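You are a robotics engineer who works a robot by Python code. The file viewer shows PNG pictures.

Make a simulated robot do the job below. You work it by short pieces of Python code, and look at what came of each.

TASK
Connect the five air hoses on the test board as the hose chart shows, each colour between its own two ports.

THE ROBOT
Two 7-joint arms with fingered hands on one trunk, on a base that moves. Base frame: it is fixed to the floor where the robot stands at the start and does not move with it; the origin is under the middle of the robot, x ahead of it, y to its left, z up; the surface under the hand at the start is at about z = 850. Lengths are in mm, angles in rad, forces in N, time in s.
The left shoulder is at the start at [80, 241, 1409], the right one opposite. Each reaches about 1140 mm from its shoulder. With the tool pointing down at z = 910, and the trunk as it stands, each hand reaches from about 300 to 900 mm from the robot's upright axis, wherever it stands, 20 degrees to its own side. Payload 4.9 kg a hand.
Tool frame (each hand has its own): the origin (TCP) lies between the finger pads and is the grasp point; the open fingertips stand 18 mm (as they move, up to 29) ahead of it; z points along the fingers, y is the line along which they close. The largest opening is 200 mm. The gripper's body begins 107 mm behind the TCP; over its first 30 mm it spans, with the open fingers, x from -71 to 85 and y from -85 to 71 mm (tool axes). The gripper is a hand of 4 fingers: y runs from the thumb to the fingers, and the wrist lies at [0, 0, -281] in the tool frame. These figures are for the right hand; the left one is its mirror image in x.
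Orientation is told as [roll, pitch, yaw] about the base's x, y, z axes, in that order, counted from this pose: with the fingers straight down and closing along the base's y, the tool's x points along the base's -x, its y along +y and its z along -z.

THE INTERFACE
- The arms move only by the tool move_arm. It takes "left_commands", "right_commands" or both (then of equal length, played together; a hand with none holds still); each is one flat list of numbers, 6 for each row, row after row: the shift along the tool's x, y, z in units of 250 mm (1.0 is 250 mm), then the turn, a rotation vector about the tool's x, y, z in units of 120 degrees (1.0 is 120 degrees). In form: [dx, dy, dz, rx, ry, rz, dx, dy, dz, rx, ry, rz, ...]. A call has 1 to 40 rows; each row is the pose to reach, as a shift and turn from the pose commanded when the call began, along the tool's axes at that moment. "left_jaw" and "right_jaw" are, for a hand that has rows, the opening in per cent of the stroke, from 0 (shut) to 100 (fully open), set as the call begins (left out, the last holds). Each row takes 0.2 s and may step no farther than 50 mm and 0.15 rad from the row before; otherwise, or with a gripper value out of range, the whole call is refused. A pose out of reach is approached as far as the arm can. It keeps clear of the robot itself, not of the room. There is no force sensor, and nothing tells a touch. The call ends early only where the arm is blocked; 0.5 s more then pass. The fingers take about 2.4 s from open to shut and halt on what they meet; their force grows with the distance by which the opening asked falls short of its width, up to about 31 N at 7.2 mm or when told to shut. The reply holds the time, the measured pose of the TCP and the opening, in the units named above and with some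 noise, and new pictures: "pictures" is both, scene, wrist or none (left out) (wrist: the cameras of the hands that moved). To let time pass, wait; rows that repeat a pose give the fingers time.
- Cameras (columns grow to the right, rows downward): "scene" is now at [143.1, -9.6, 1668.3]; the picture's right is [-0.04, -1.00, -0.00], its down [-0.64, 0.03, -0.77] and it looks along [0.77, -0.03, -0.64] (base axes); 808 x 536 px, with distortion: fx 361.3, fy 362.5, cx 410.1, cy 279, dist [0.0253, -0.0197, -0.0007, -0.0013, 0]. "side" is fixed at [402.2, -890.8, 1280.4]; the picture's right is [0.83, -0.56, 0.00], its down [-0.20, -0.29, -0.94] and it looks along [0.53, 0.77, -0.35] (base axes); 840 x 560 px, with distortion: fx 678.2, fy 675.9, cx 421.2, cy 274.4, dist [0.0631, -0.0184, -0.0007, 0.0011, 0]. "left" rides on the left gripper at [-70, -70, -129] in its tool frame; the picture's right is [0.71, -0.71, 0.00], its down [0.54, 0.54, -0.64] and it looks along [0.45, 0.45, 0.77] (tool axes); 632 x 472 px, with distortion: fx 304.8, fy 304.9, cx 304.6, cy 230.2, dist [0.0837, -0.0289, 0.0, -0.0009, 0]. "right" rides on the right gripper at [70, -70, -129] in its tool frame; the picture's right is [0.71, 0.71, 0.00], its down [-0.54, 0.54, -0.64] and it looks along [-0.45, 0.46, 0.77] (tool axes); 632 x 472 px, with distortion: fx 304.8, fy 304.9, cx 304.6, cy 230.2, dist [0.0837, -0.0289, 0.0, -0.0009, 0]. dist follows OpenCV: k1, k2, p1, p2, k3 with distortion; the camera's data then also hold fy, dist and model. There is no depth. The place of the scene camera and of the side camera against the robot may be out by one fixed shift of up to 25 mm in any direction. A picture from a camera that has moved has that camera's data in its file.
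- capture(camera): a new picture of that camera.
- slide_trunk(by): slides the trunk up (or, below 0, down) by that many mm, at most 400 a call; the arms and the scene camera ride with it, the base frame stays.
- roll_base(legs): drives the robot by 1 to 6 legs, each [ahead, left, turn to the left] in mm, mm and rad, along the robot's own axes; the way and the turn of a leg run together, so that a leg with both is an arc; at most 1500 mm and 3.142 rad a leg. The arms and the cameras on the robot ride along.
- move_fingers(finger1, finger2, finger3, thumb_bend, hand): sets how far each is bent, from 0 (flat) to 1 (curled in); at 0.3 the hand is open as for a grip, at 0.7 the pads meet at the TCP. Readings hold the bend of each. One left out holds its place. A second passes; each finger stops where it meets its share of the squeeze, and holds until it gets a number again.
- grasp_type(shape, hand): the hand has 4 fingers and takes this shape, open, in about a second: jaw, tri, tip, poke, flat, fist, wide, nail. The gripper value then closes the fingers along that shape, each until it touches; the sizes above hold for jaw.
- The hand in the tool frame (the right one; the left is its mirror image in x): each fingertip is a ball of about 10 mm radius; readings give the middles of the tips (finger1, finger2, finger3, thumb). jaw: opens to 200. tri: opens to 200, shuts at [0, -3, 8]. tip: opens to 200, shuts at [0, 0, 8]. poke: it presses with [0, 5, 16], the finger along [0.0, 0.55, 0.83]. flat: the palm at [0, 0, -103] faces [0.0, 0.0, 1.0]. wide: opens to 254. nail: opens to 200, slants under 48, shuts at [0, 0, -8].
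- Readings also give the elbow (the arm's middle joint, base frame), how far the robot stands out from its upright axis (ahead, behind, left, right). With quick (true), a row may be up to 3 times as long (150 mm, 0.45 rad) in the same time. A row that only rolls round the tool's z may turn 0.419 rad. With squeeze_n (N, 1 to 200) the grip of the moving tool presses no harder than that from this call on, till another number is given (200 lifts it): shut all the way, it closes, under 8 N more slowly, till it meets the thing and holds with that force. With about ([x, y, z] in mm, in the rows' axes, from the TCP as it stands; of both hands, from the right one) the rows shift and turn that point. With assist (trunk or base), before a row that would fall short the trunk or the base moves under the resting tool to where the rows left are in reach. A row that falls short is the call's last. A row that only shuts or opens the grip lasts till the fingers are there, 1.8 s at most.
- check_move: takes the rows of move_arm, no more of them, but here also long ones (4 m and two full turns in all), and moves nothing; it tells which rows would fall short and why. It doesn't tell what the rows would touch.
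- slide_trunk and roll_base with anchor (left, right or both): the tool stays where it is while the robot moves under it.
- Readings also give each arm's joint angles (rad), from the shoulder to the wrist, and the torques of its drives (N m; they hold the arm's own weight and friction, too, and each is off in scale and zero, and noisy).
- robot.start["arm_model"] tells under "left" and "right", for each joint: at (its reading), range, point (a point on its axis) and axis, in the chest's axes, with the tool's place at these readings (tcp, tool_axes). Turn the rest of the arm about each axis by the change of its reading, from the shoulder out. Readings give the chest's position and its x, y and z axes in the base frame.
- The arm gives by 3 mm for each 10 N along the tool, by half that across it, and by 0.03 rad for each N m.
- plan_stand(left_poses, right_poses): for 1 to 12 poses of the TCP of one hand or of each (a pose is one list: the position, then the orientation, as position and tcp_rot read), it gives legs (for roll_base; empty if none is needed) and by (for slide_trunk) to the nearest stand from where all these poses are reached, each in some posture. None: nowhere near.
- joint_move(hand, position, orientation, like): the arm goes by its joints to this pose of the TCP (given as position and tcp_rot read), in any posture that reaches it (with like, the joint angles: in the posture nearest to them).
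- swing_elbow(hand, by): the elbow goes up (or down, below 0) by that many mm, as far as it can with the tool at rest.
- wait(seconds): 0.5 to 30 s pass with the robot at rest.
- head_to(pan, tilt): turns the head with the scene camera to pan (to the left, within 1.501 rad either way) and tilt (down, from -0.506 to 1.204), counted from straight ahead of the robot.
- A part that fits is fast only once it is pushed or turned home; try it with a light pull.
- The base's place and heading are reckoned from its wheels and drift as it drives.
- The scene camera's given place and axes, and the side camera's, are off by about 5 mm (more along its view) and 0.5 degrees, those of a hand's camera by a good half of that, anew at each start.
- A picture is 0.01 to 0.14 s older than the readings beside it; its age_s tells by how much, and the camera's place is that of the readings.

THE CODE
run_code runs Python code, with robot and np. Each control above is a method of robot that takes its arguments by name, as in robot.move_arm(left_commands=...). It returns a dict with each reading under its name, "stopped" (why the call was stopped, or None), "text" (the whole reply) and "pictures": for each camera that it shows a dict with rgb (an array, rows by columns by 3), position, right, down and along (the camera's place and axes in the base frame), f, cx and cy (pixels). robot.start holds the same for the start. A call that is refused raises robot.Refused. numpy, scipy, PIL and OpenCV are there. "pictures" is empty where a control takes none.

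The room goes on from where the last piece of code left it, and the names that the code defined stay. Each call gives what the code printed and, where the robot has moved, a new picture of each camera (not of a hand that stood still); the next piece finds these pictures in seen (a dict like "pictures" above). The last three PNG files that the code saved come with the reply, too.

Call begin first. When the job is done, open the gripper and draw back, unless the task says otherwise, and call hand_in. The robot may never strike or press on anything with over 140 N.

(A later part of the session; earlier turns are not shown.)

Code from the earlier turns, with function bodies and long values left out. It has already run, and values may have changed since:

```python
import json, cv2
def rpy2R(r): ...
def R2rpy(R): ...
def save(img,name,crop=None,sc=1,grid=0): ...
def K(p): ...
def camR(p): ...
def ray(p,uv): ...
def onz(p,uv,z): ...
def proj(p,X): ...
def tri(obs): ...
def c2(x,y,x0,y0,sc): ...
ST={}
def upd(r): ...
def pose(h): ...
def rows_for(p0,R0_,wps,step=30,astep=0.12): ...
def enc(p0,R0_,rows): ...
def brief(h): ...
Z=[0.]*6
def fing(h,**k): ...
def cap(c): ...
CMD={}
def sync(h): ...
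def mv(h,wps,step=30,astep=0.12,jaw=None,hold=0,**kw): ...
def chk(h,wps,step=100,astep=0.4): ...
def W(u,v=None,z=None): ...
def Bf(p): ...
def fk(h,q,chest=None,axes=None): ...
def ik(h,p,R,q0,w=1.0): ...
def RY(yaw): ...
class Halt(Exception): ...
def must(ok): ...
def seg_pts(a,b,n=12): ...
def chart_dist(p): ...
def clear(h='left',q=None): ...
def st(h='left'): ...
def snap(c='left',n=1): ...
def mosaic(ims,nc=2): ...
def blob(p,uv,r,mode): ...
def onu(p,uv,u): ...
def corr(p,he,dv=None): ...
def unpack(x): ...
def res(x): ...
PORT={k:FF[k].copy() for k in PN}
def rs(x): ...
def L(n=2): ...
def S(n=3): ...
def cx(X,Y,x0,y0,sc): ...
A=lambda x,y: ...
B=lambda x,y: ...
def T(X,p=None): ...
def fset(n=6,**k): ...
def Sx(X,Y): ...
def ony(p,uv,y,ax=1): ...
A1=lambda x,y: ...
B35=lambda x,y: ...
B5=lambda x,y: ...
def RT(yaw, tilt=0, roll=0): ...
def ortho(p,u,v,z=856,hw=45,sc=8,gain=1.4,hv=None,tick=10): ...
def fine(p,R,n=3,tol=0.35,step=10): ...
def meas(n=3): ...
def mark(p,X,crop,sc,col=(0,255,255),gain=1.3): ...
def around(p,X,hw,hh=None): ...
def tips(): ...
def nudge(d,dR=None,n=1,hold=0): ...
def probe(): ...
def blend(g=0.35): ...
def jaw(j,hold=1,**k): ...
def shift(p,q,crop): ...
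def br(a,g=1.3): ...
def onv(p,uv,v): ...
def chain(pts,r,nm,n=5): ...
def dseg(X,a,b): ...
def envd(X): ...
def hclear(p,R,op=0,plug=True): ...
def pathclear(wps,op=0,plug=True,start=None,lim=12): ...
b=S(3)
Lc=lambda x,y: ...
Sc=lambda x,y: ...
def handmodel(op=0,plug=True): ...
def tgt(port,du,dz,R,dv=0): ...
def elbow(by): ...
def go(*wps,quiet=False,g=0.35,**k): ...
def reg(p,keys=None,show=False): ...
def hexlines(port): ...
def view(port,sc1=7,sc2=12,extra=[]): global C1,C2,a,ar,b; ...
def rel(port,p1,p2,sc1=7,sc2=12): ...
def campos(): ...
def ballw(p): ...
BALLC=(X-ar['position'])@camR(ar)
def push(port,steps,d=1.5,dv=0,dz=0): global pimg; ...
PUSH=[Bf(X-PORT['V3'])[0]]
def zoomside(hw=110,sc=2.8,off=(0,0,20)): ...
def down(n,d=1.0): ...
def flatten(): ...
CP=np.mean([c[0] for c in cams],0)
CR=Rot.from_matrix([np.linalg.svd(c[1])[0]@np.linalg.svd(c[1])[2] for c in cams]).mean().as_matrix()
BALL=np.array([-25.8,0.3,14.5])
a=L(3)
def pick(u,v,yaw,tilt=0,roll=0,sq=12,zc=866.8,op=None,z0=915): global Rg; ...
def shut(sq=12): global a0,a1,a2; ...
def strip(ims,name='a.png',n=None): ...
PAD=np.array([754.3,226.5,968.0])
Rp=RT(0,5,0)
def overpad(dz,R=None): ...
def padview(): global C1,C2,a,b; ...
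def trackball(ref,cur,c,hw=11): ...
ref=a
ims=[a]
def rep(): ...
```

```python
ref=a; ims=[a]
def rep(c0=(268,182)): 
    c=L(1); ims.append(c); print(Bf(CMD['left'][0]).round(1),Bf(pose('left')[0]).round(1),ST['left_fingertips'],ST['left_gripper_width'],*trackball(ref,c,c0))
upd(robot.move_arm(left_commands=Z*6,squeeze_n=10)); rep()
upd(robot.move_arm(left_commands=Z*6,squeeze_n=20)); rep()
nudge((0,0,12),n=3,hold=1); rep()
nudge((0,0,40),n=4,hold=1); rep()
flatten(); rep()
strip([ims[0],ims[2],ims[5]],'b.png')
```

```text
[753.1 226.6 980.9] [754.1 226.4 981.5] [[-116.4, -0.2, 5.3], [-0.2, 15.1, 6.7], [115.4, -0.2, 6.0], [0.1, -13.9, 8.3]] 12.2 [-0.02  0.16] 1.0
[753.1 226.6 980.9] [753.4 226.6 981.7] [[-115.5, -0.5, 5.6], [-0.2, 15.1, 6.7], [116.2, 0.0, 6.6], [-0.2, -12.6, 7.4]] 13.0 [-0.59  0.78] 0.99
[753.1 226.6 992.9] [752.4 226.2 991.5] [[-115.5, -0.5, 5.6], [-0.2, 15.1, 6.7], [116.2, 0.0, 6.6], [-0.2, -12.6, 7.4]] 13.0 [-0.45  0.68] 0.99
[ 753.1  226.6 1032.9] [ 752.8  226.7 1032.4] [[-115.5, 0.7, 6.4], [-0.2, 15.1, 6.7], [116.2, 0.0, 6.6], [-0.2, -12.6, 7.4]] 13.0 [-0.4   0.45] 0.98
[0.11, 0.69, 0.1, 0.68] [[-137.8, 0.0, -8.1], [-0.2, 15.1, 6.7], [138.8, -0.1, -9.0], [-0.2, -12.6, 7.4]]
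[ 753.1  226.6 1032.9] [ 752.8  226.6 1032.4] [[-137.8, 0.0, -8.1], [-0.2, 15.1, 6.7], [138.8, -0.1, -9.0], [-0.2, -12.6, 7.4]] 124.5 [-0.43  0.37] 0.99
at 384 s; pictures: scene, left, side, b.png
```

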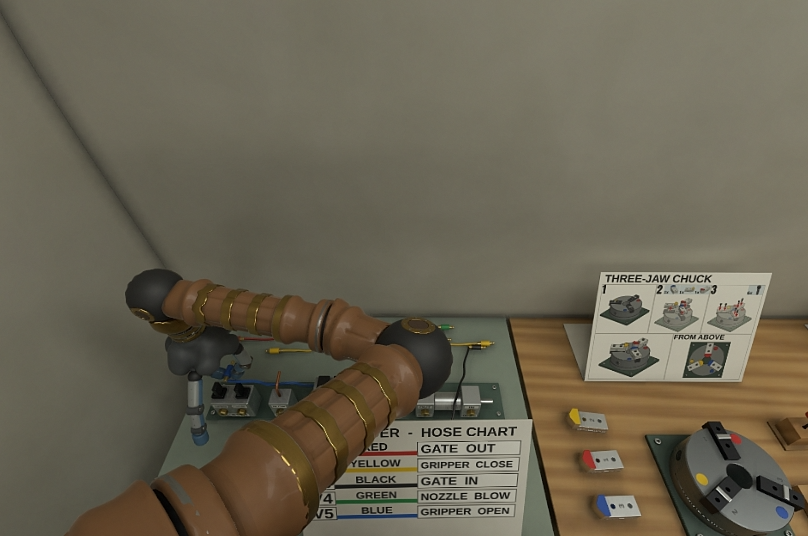

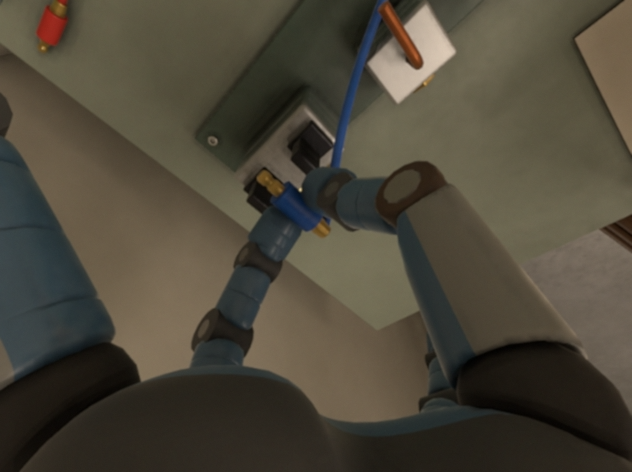

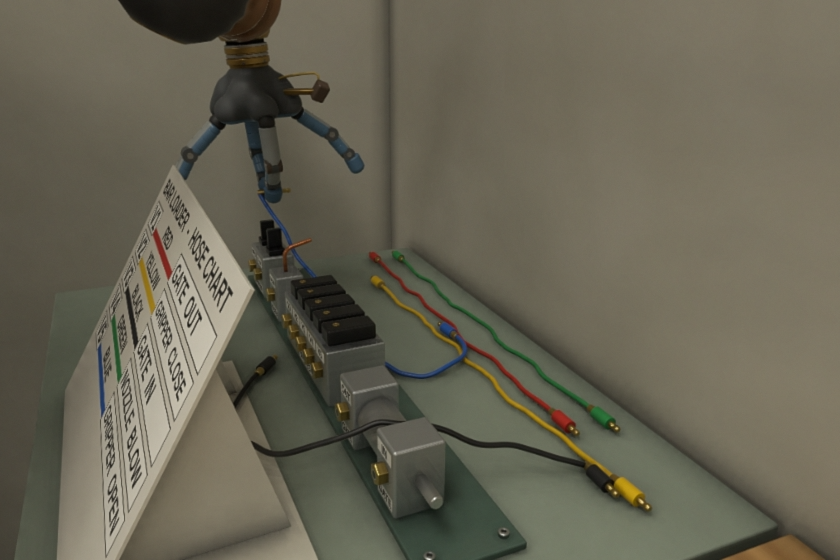

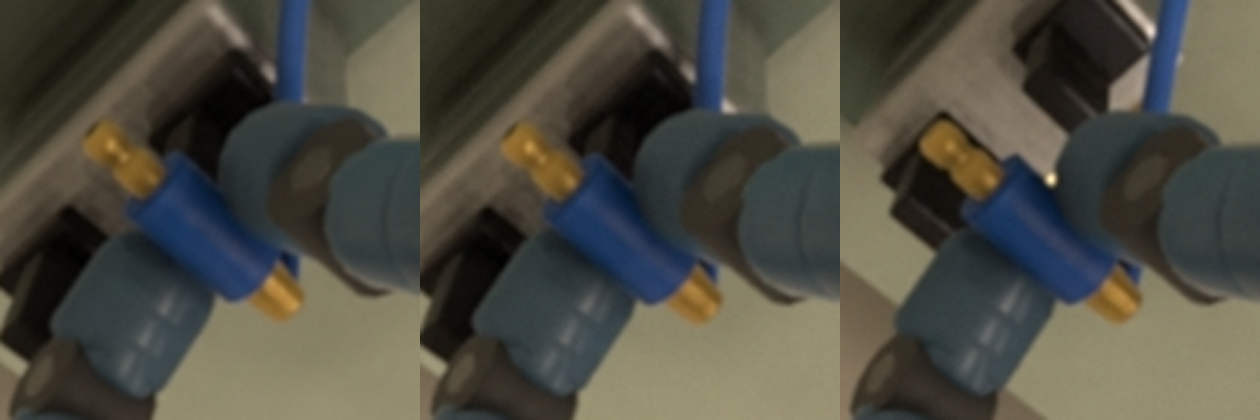

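```python
go(((800,170,1130),RT(0,4)),((820,-50,1200),RT(0,3)),((800,-210,1200),RT(0,3)),step=18)
elbow(60)
def inhand_view():
    global a,b,C1,C2
    a=L(3);b=S(4); C1=(240,150,350,260);C2=around(b,pose('left')[0]+[0,0,-10],35)
    save(np.hstack([mark(a,[],C1,7,gain=1.3),cv2.resize(mark(b,[],C2,11,gain=1.6),(770,770))[:,:530+240]]),'a.png');print(C2)
def inhand(b1,r1,b2,r2):
    global BALL,AX
    o=[]
    for u1,u2 in ((b1,b2),(r1,r2)):
        X,e=tri([(a,cx(*u1,C1[0],C1[1],7)),(b,cx(u2[0]-770,u2[1],C2[0],C2[1],11))]); Xt=CP+CR@((X-a['position'])@camR(a)); o.append(Xt); print(Xt.round(2),e)
    BALL=o[0];AX=(o[0]-o[1])/np.linalg.norm(o[0]-o[1]); print('len',np.linalg.norm(o[0]-o[1]).round(1),'yaw(+y)',np.degrees(AX[1]).round(1),'pitch(+z)',np.degrees(AX[2]).round(1))
inhand_view()
```

```text
uvz [ 800.  -209.7 1201.5] rpy [-0.1 -3.2  0.1] q [-1.4   1.32  1.42  1.91 -1.35 -1.75  1.1 ] elb [ 402. -353. 1398.] {'fore': 268, 'upper': 285, 'wrist': 259, 'palm': 201, 'cam': 300} t 391.5
uvz [ 800.2 -209.9 1201.5] rpy [ 0.  -3.   0.2] q [-1.4   1.32  1.42  1.91 -1.35 -1.75  1.1 ] elb [ 409. -351. 1400.] {'fore': 267, 'upper': 284, 'wrist': 259, 'palm': 201, 'cam': 300} t 392.1
(375, 82, 445, 152)
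at 392 s; pictures: scene, left, side, a.png
```

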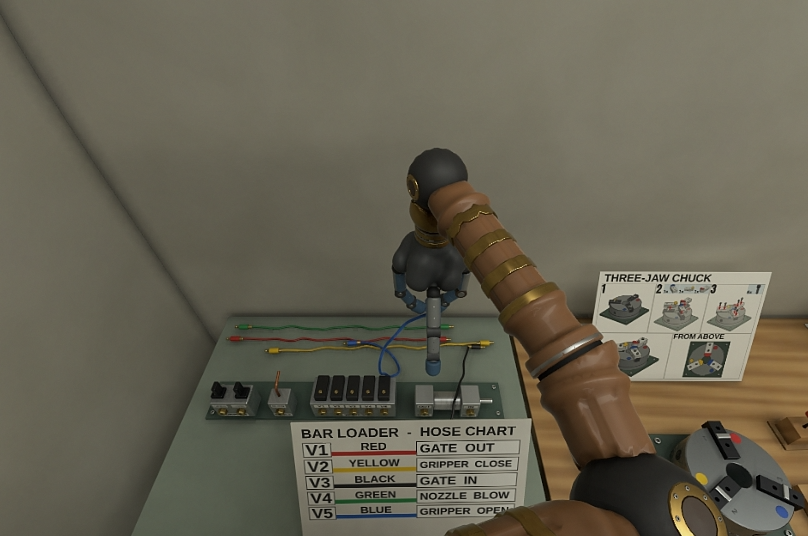

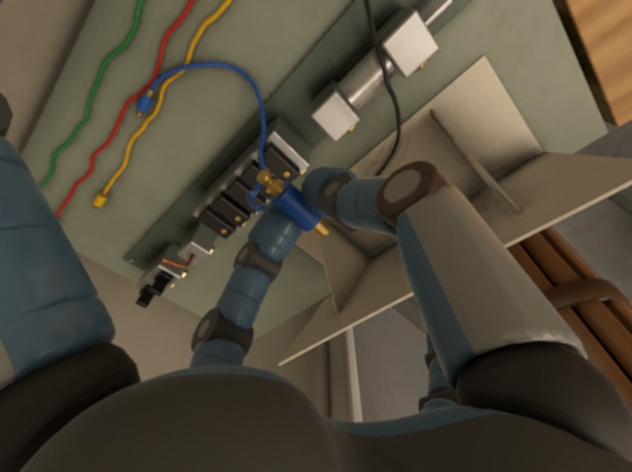

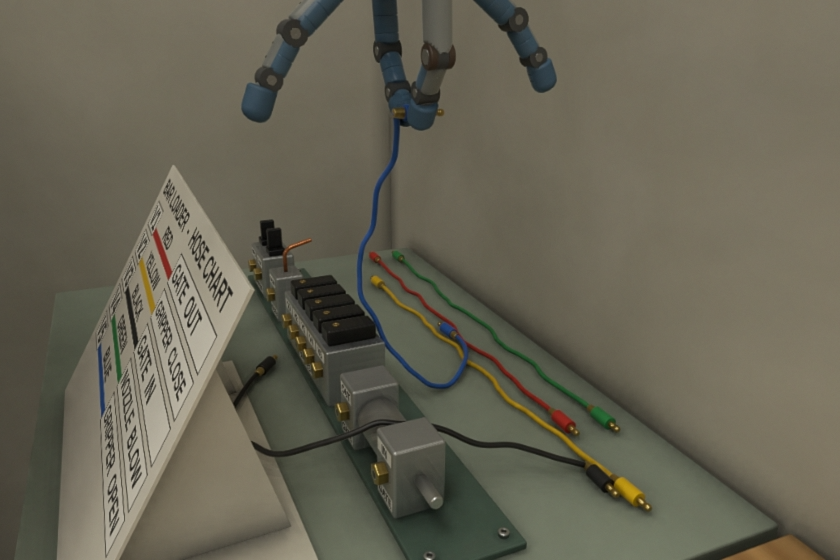

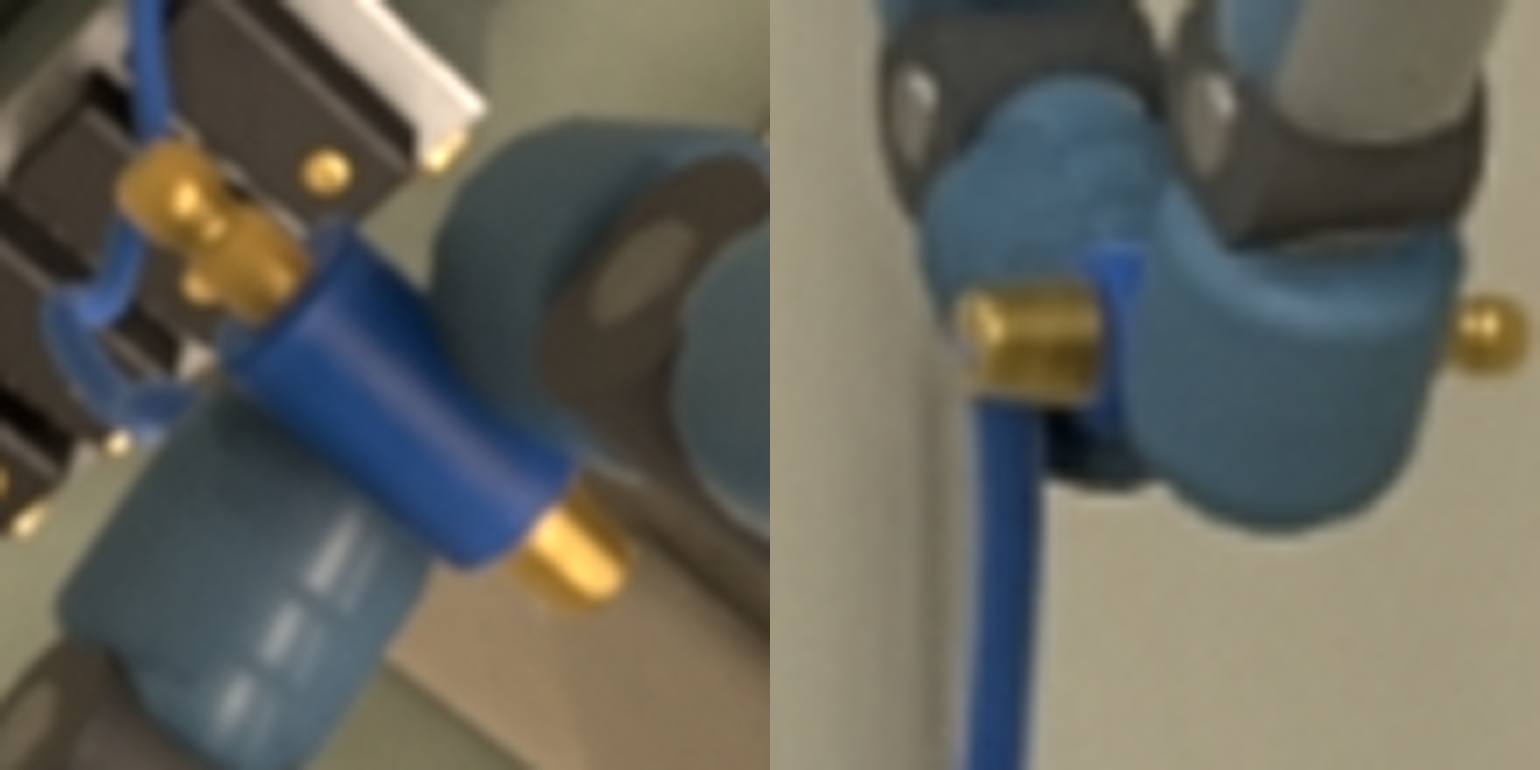

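```python
inhand((171,194),(592,576),(1487,334),(975,343))
def vpath(port,yaw=0,roll=0,tl=6):
    Ru=RT(yaw,2,roll);Rm=RT(yaw,4,roll);Ri=RT(yaw,tl,roll)
    return [tgt(port,45,85,Ru),tgt(port,32,74,Ru),tgt(port,16,66,Ru),tgt(port,8,54,Ru),tgt(port,4,38,Ru),tgt(port,-2,27,Rm),tgt(port,-6,14,Ri),tgt(port,-6,3,Ri)]
pth=vpath('V5',0,-5)
pathclear(pth+[tgt('V5',-4,0,pth[-1][1]),tgt('V5',11.5,0,pth[-1][1])],start=(W(pth[0][0]),pth[0][1]))
```

```text
[-30.32  -1.29   5.77] [2.0, 2.0]
[15.13 -0.26  1.56] [1.5, 1.5]
len 45.7 yaw(+y) -1.3 pitch(+z) 5.3
[ 731.8 -109.6  985.4] {}
[ 718.8 -109.6  974.4] {}
[ 702.8 -109.6  966.4] {'f3-chart': 8.9, 'nip-sol': 9.3}
[ 694.8 -109.6  954.4] {'nip-sol': 5.3, 'f3-chart': 7.8, 'palm-chart': 11.5}
[ 690.8 -109.6  938.4] {'nip-valve': 7.0, 'nip-sol': 7.7, 'f3-chart': 8.9}
[ 684.7 -109.6  926.3] {'nip-valve': 6.8}
[ 680.5 -109.6  912.3] {'wrist-chart': 3.2, 'f1-sol': 3.9, 'nip-valve': 11.5}
[ 680.5 -109.6  901.3] {'f1-sol': -3.8, 'wrist-chart': 1.0, 'f1-valve': 6.4}
[ 682.5 -109.6  898.3] {'f1-sol': -3.9, 'wrist-chart': 2.4, 'f1-valve': 6.3}
[ 698.  -109.6  898.3] {'nip-valve': -3.3, 'f1-sol': -1.6, 'nip-sol': 3.2, 'wrist-chart': 6.3, 'f1-valve': 9.5, 'plug-valve': 11.2}
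at 392 s; pictures: none, as the robot has not moved
```

```python
BALL=np.array([-28.5,1.0,9.6])
Ru=RT(0,2,0)
pth=[((795,-190,1100),Ru),((760,-175,1030),Ru),((722,-170,980),Ru),tgt('V5',14,62,Ru,-55),tgt('V5',3,38,Ru,-50),tgt('V5',-2,30,RT(0,4,0),0),tgt('V5',-6,14,RT(0,5,0)),tgt('V5',-6,4,RT(0,5,0))]
pathclear(pth)
go(*pth[:3],step=12)
```

```text
[ 795 -190 1100] {}
[ 760 -175 1030] {}
[ 722 -170  980] {}
[ 702.5 -166.4  966.2] {'f3-chart': 8.6}
[ 691.5 -161.4  942.2] {'f3-chart': 9.0}
[ 686.2 -111.4  933.2] {'nip-valve': 8.2, 'f3-chart': 11.0, 'palm-chart': 11.2}
[ 682.1 -111.4  916.7] {'f1-sol': 7.1, 'wrist-chart': 9.5, 'nip-valve': 11.2, 'palm-chart': 12.0}
[ 682.1 -111.4  906.7] {'f1-sol': 0.4, 'wrist-chart': 7.6, 'f1-valve': 10.0}
uvz [ 723.1 -170.3  980.2] rpy [-0.  -1.9  0.2] q [-1.58  1.06  1.8   1.98 -1.   -1.56  1.11] elb [ 326. -316. 1275.] {'fore': 97, 'upper': 266, 'wrist': 60, 'palm': 28, 'cam': 145} t 397.7
at 398 s; pictures: scene, left, side
```

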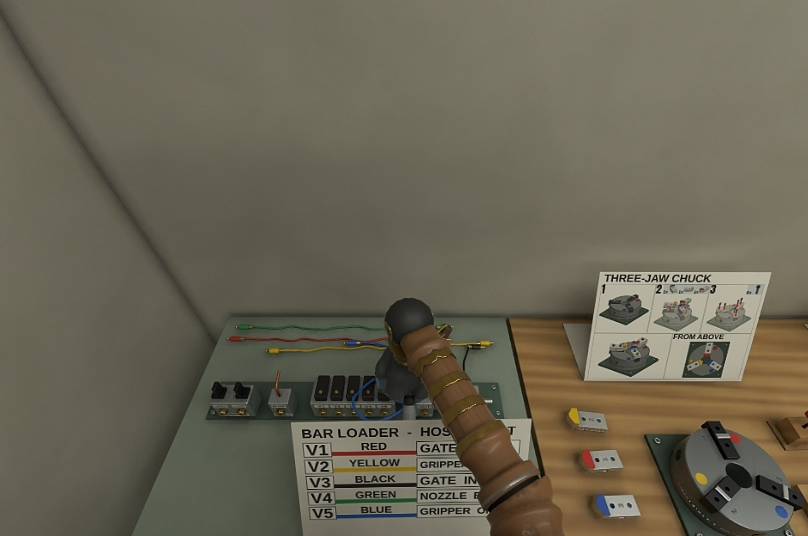

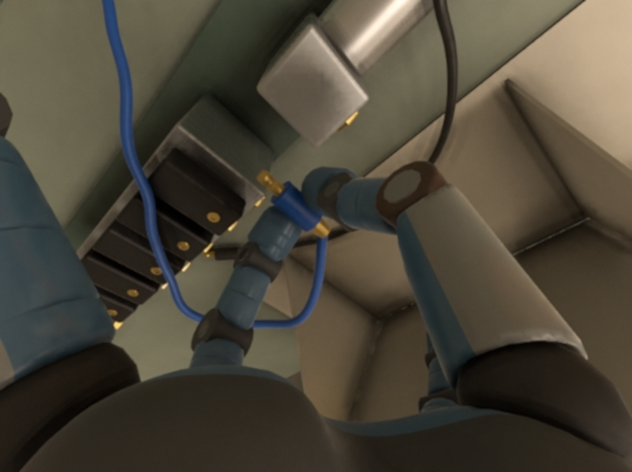

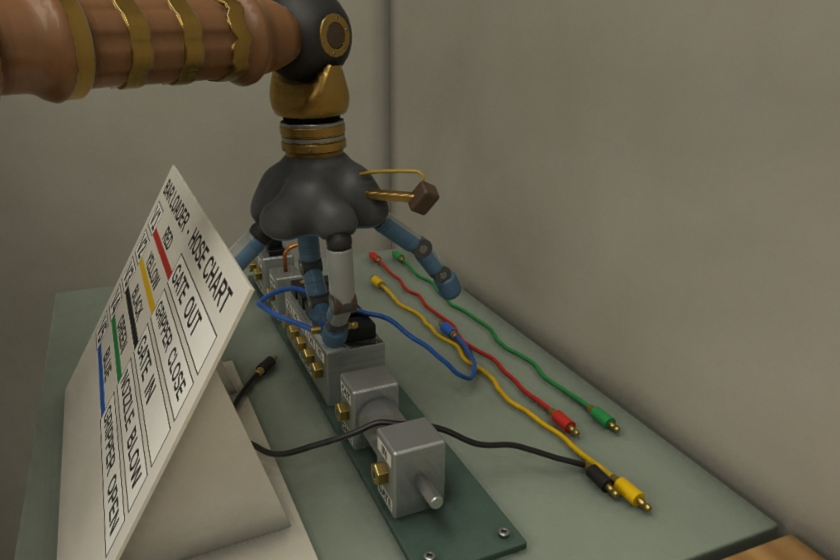

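```python
go(((770,-175,1030),Ru),((810,-250,1100),Ru),((820,-430,1080),Ru),step=18)
b1=S(1)
go(((790,-400,1040),Ru),((775,-250,1020),Ru),((760,-190,1000),Ru),step=15)
save(b1,'a.png')
```

```text
uvz [ 819.8 -428.7 1079.4] rpy [-0.2 -2.1 -0.2] q [-1.41  1.27  1.49  1.33 -1.25 -1.54  1.66] elb [ 397. -348. 1376.] {'fore': 198, 'upper': 270, 'wrist': 193, 'palm': 147, 'cam': 277} t 403.6
uvz [ 760.7 -189.3 1000.4] rpy [ 0.1 -2.1 -0.3] q [-1.51  1.07  1.7   1.89 -1.04 -1.58  1.15] elb [ 352. -321. 1284.] {'fore': 116, 'upper': 245, 'wrist': 102, 'palm': 66, 'cam': 182} t 409.1
at 409 s; pictures: scene, left, side, a.png
```

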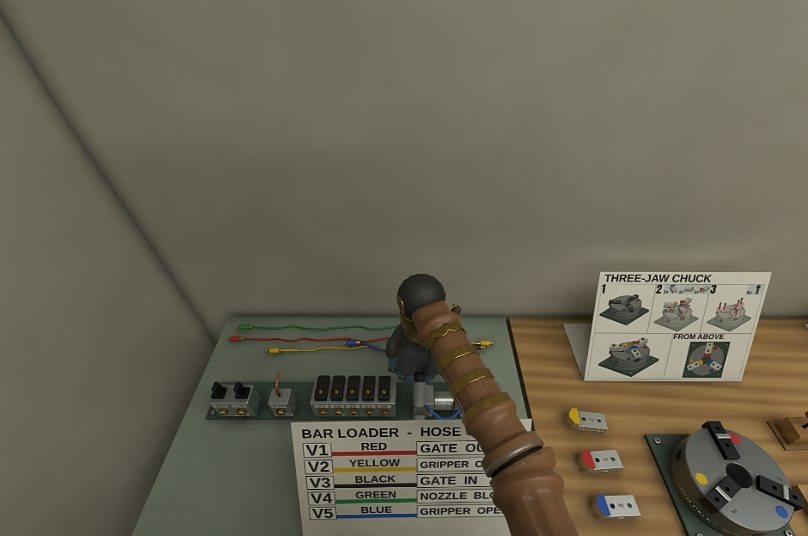

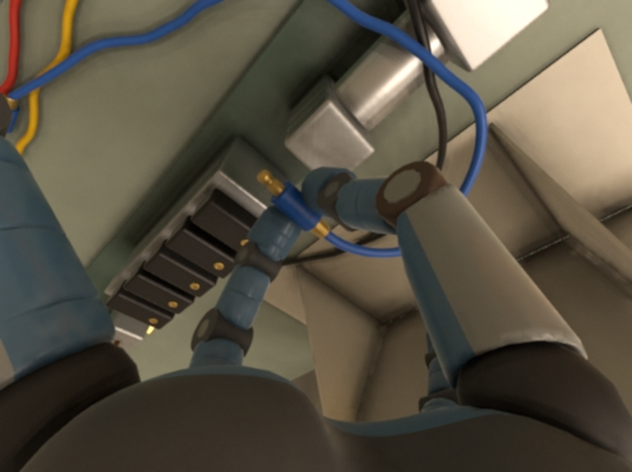

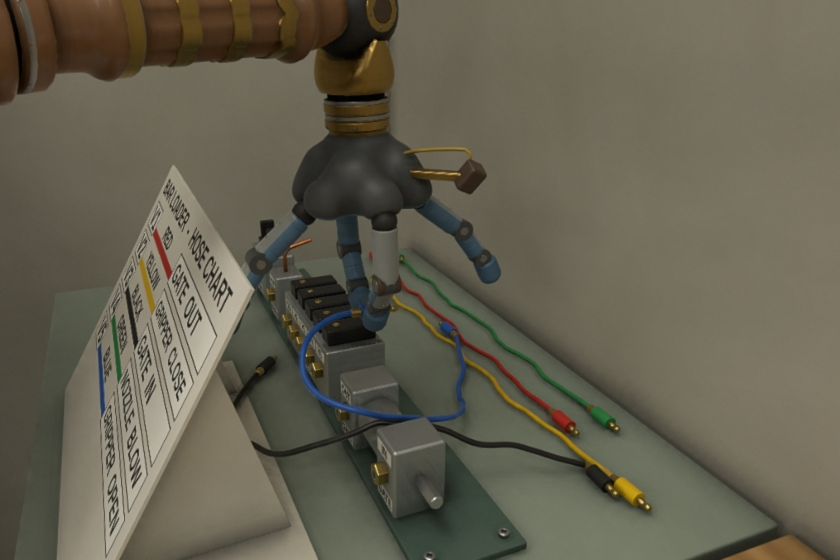

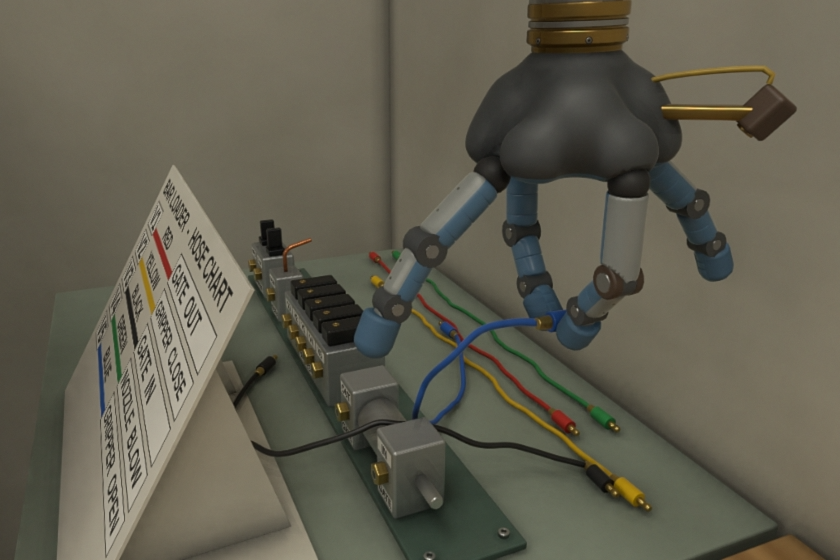

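```python
go(((750,-115,995),Ru),step=12)
elbow(110)
pth=vpath('V5',0,0,5)[1:]
pathclear(pth)
go(*pth,step=6)
view('V5')
```

```text
uvz [ 749.5 -113.2  995.1] rpy [ 0.1 -2.1 -0.2] q [-1.46  1.03  1.75  2.   -0.99 -1.62  0.99] elb [ 370. -305. 1270.] {'fore': 105, 'upper': 222, 'wrist': 89, 'palm': 54, 'cam': 170} t 410.9
uvz [ 750.  -113.6  994.8] rpy [ 0.2 -1.9 -0.1] q [-1.39  1.28  1.91  2.   -1.14 -1.37  0.86] elb [ 404. -341. 1367.] {'fore': 135, 'upper': 260, 'wrist': 91, 'palm': 55, 'cam': 172} t 412.3
[ 720.5 -111.4  978.2] {}
[ 704.5 -111.4  970.2] {'f3-chart': 8.4, 'nip-sol': 9.3}
[ 696.5 -111.4  958.2] {'nip-sol': 5.3, 'f3-chart': 7.4, 'palm-chart': 10.8}
[ 692.5 -111.4  942.2] {'nip-valve': 7.0, 'nip-sol': 7.7, 'f3-chart': 8.5, 'palm-chart': 11.9}
[ 686.2 -111.4  930.2] {'nip-valve': 6.8}
[ 682.1 -111.4  916.7] {'f1-sol': 7.1, 'wrist-chart': 9.5, 'nip-valve': 11.5}
[ 682.1 -111.4  905.7] {'f1-sol': -0.3, 'wrist-chart': 7.5, 'f1-valve': 9.5}
uvz [ 682.3 -112.7  906.1] rpy [-0.1 -5.  -0.1] q [-1.54  1.19  2.13  2.05 -0.89 -1.24  0.84] elb [ 337. -338. 1318.] {'fore': 27, 'upper': 279, 'wrist': 2, 'palm': 15, 'cam': 118} t 419.7
reg ['D4', 'D5'] shift [ 0.9  -1.15 -0.21] [ 0.3 -0.4  0.3] res [-0.1  0.1  0.1 -0.1]
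(215, 128, 311, 224) (277, 344, 333, 400)
at 420 s; pictures: scene, left, side, a.png
```

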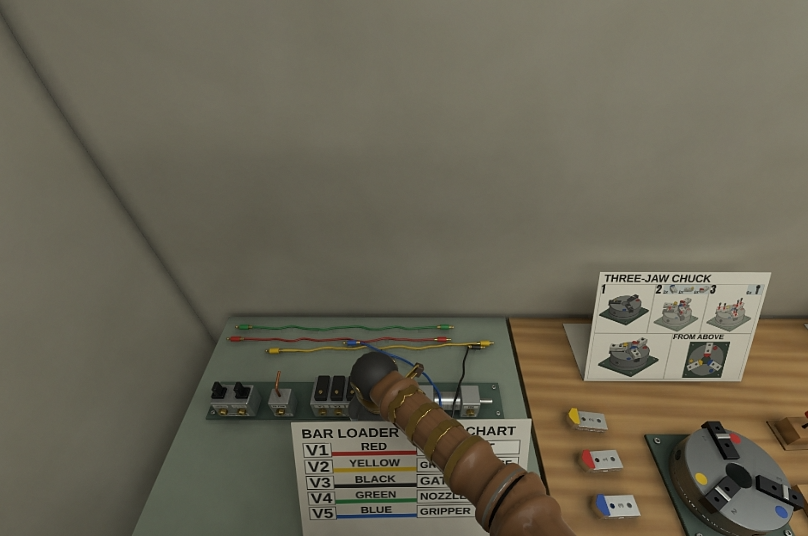

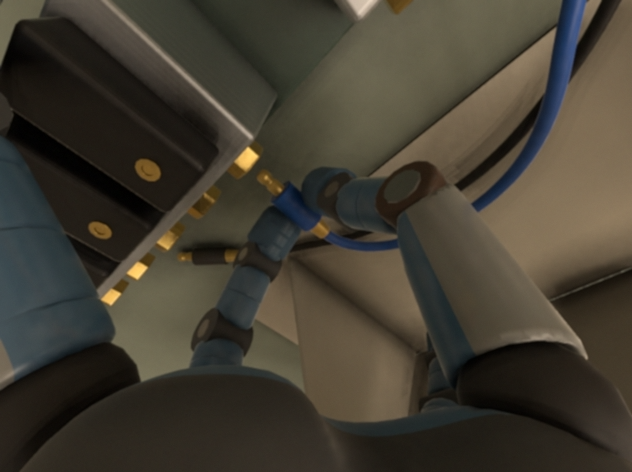

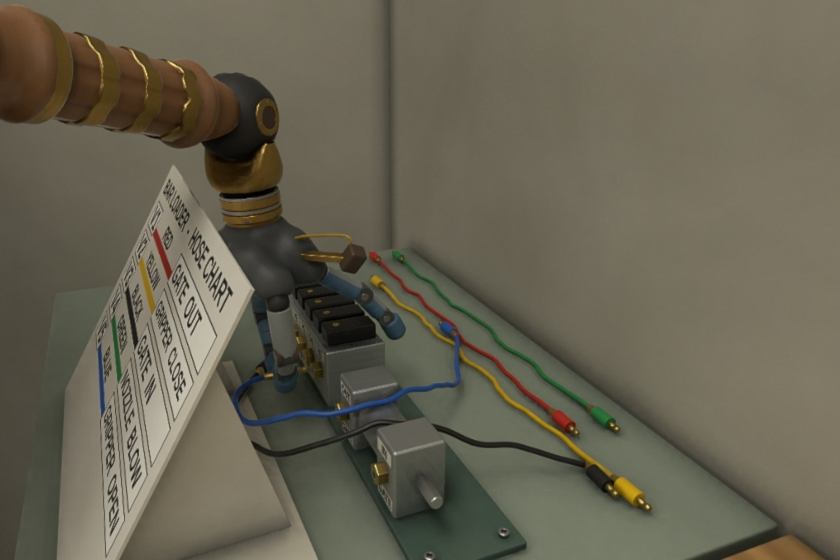

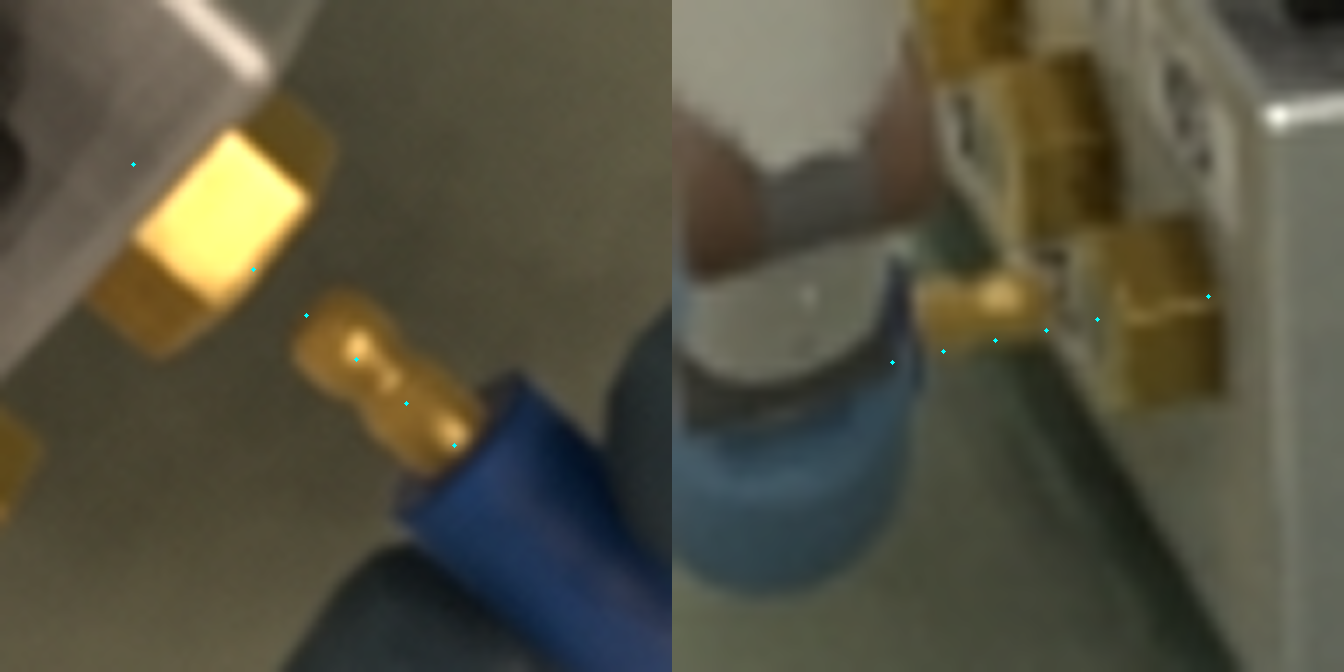

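```python
def rel(port,p1,p2,sc1=7,sc2=12):
    global BALLC,BALL
    u1=cx(p1[0],p1[1],C1[0],C1[1],sc1);u2=cx(p2[0]-672,p2[1],C2[0],C2[1],sc2)
    X,e=tri([(ar,u1),(b,u2)]); o,dd=ray(ar,u1); X=o+dd*((X-o)@dd)
    BALLC=(X-ar['position'])@camR(ar); BALL=CP+CR@BALLC
    print('rel',Bf(X-PORT[port]).round(2),e,'tool',BALL.round(2)); return Bf(X-PORT[port])
d=rel('V5',(344,343),(1013,306))
nudge((-5.0-d[0],-d[1],-d[2]),hold=2); print(ST['left_fingertips'])
view('V5'); print('pred',ballw(ar)-Bf(PORT['V5']))
```

```text
rel [-7.63 -2.38  4.03] [0.5, 0.5] tool [-28.11   1.15   8.28]
[[-137.8, 0.0, -8.1], [-0.4, 14.9, 6.8], [138.8, -0.1, -9.0], [-0.2, -12.6, 7.4]]
reg ['D4', 'D5'] shift [-0.41 -1.08 -0.45] [0.2 0.5 0. ] res [ 0.   0.1  0.  -0.1]
(222, 132, 318, 228) (277, 344, 333, 400)
pred [-4.328  0.587  0.271]
at 420 s; pictures: scene, left, side, a.png
```

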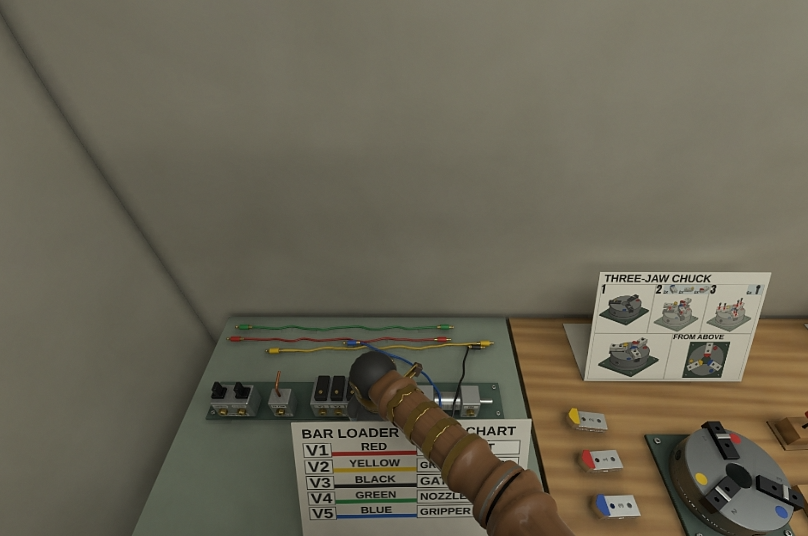

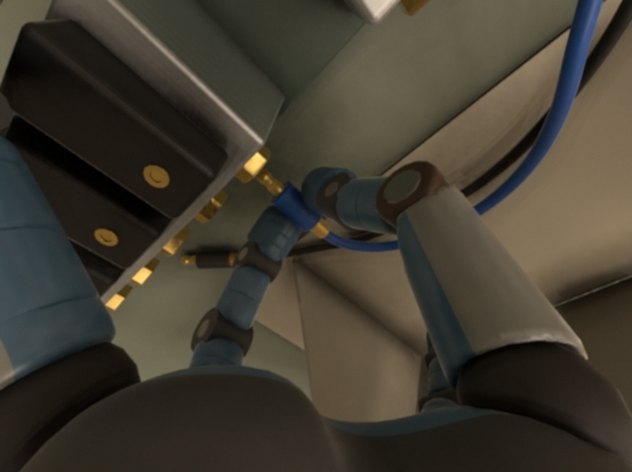

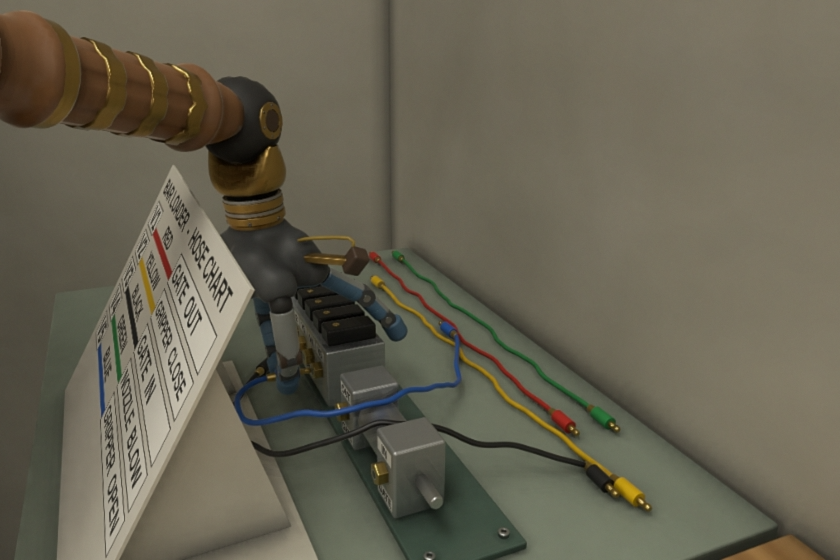

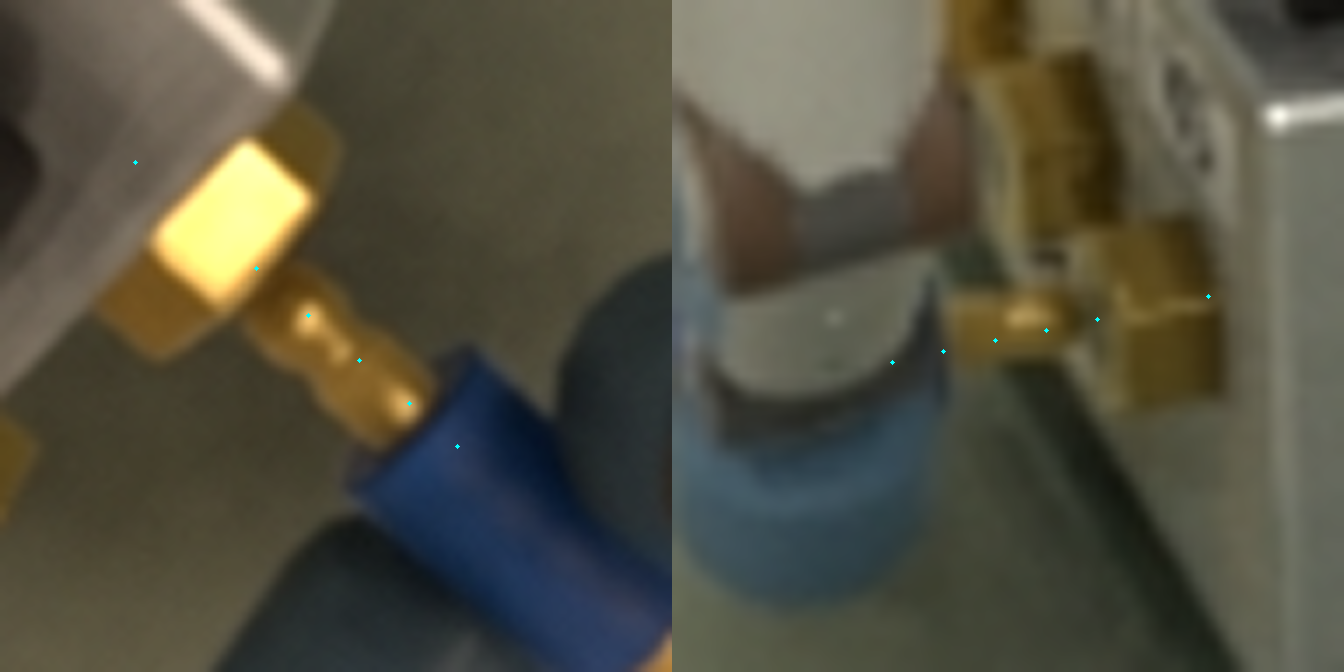

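```python
def sleeve_track(ref,cur):
    return shift(ref,cur,(278,186,330,240)).round(2)
def push(port,steps,d=1.5,dv=0,dz=0):
    global pimg
    for i in range(steps):
        nudge((d,dv,dz),hold=1); pimg=L(1); p=reg(pimg) if port[0]=='V' else pimg
        PUSH[0]+=d; sl=sleeve_track(REF,pimg)
        print('cmd %.1f'%PUSH[0],'ball',(ballw(p)-Bf(PORT[port])).round(2),'slip px',sl,'tips',ST['left_fingertips'][1],ST['left_fingertips'][3],'f1',ST['left_fingertips'][0])
        if not np.linalg.norm(sl)<3.5: print('slip!'); break
REF=a; PUSH=[-4.3]
push('V5',1,0.5,-0.9,-0.3)
push('V5',6,1.4)
view('V5')
```

```text
cmd -3.8 ball [-4.65 -0.74 -0.23] slip px [-0.02  0.01] tips [-0.4, 14.9, 6.8] [-0.2, -12.6, 7.4] f1 [-137.8, 0.0, -8.1]
cmd -2.4 ball [-2.58 -0.38 -0.14] slip px [0.2  0.25] tips [-0.4, 14.9, 6.8] [-0.2, -12.6, 7.4] f1 [-137.8, 0.0, -8.1]
cmd -1.0 ball [-1.59 -0.62 -0.48] slip px [0.22 0.25] tips [-0.4, 14.9, 6.8] [-0.2, -12.6, 7.4] f1 [-137.8, 0.0, -8.1]
cmd 0.4 ball [-0.61 -0.73 -0.16] slip px [-0.57  0.73] tips [-0.7, 14.0, 6.3] [-0.2, -12.8, 5.5] f1 [-137.8, 0.0, -8.1]
cmd 1.8 ball [ 0.82 -1.13  0.14] slip px [-0.37  0.75] tips [-0.1, 14.0, 7.0] [0.1, -13.3, 7.0] f1 [-137.8, 0.0, -8.1]
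cmd 3.2 ball [ 1.78 -1.28 -0.55] slip px [-0.24  0.81] tips [-0.1, 14.0, 7.0] [0.2, -12.6, 5.6] f1 [-137.8, 0.0, -8.1]
cmd 4.6 ball [ 2.58 -1.06 -0.58] slip px [-0.02  0.96] tips [-0.1, 14.0, 7.0] [-0.5, -13.0, 6.7] f1 [-137.8, 0.0, -8.1]
reg ['D4', 'D5'] shift [ 1.77 -1.48 -0.56] [ 0.4 -0.7  0.3] res [-0.1  0.1  0.1 -0.1]
(230, 144, 326, 240) (277, 344, 333, 400)
at 424 s; pictures: scene, left, side, a.png
```

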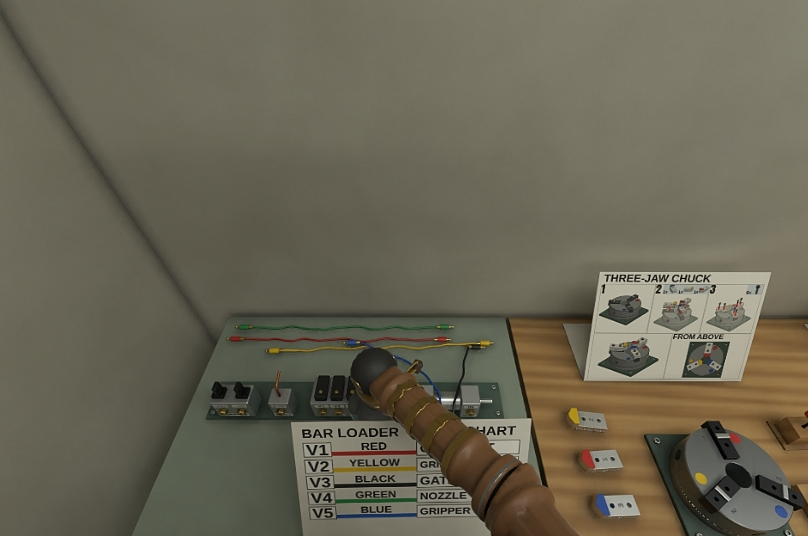

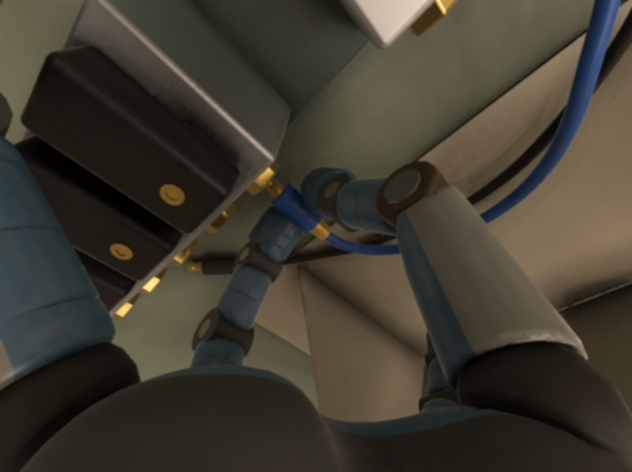

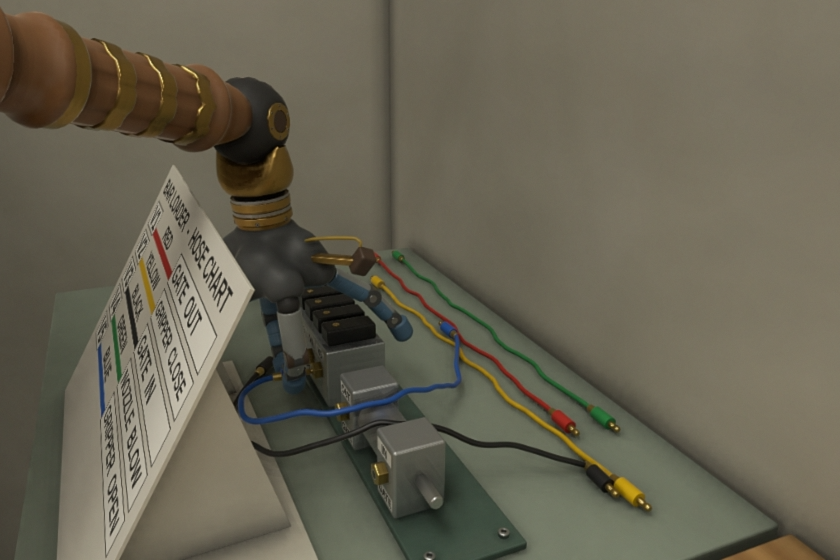

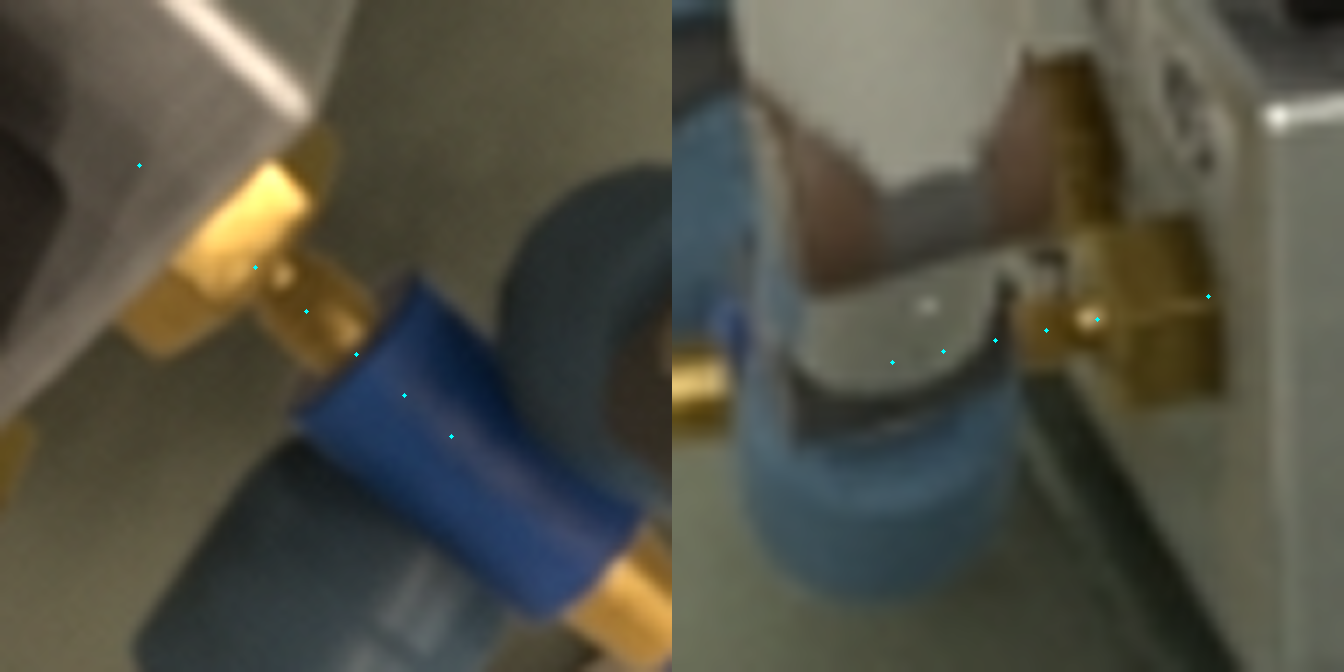

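```python
push('V5',1,1.2,0.6,0.2)
push('V5',6,1.4)
view('V5')
```

```text
cmd 5.8 ball [ 2.92 -0.71 -0.48] slip px [0.05 0.85] tips [-0.1, 14.0, 7.0] [-0.5, -13.0, 6.7] f1 [-137.8, 0.0, -8.1]
cmd 7.2 ball [ 5.29  0.09 -0.81] slip px [-0.01  0.59] tips [-0.1, 14.0, 7.0] [-0.5, -13.0, 6.7] f1 [-137.8, 0.0, -8.1]
cmd 8.6 ball [ 5.89 -0.11 -0.69] slip px [0.25 0.61] tips [-0.1, 14.0, 7.0] [-0.5, -13.0, 6.7] f1 [-137.8, 0.0, -8.1]
cmd 10.0 ball [ 6.46 -0.47 -0.15] slip px [0.48 0.71] tips [-0.1, 14.0, 7.0] [-0.5, -13.0, 6.7] f1 [-137.8, 0.0, -8.1]
cmd 11.4 ball [ 6.94 -0.15 -0.67] slip px [0.67 0.74] tips [-0.1, 14.0, 7.0] [-0.5, -13.0, 6.7] f1 [-137.8, 0.0, -8.1]
cmd 12.8 ball [ 7.82 -0.38 -0.83] slip px [1.03 0.92] tips [1.7, 13.7, 7.1] [-0.5, -13.0, 6.7] f1 [-137.8, 0.0, -8.1]
cmd 14.2 ball [ 9.09 -0.98 -0.63] slip px [1.97 1.51] tips [0.9, 13.8, 7.0] [-0.5, -13.0, 6.7] f1 [-137.8, 0.0, -8.1]
reg ['D4', 'D5'] shift [ 0.8  -0.59 -0.05] [ 0.2 -0.5  0.1] res [-0.1  0.1  0.1 -0.1]
(239, 151, 335, 247) (277, 344, 333, 400)
at 428 s; pictures: scene, left, side, a.png
```

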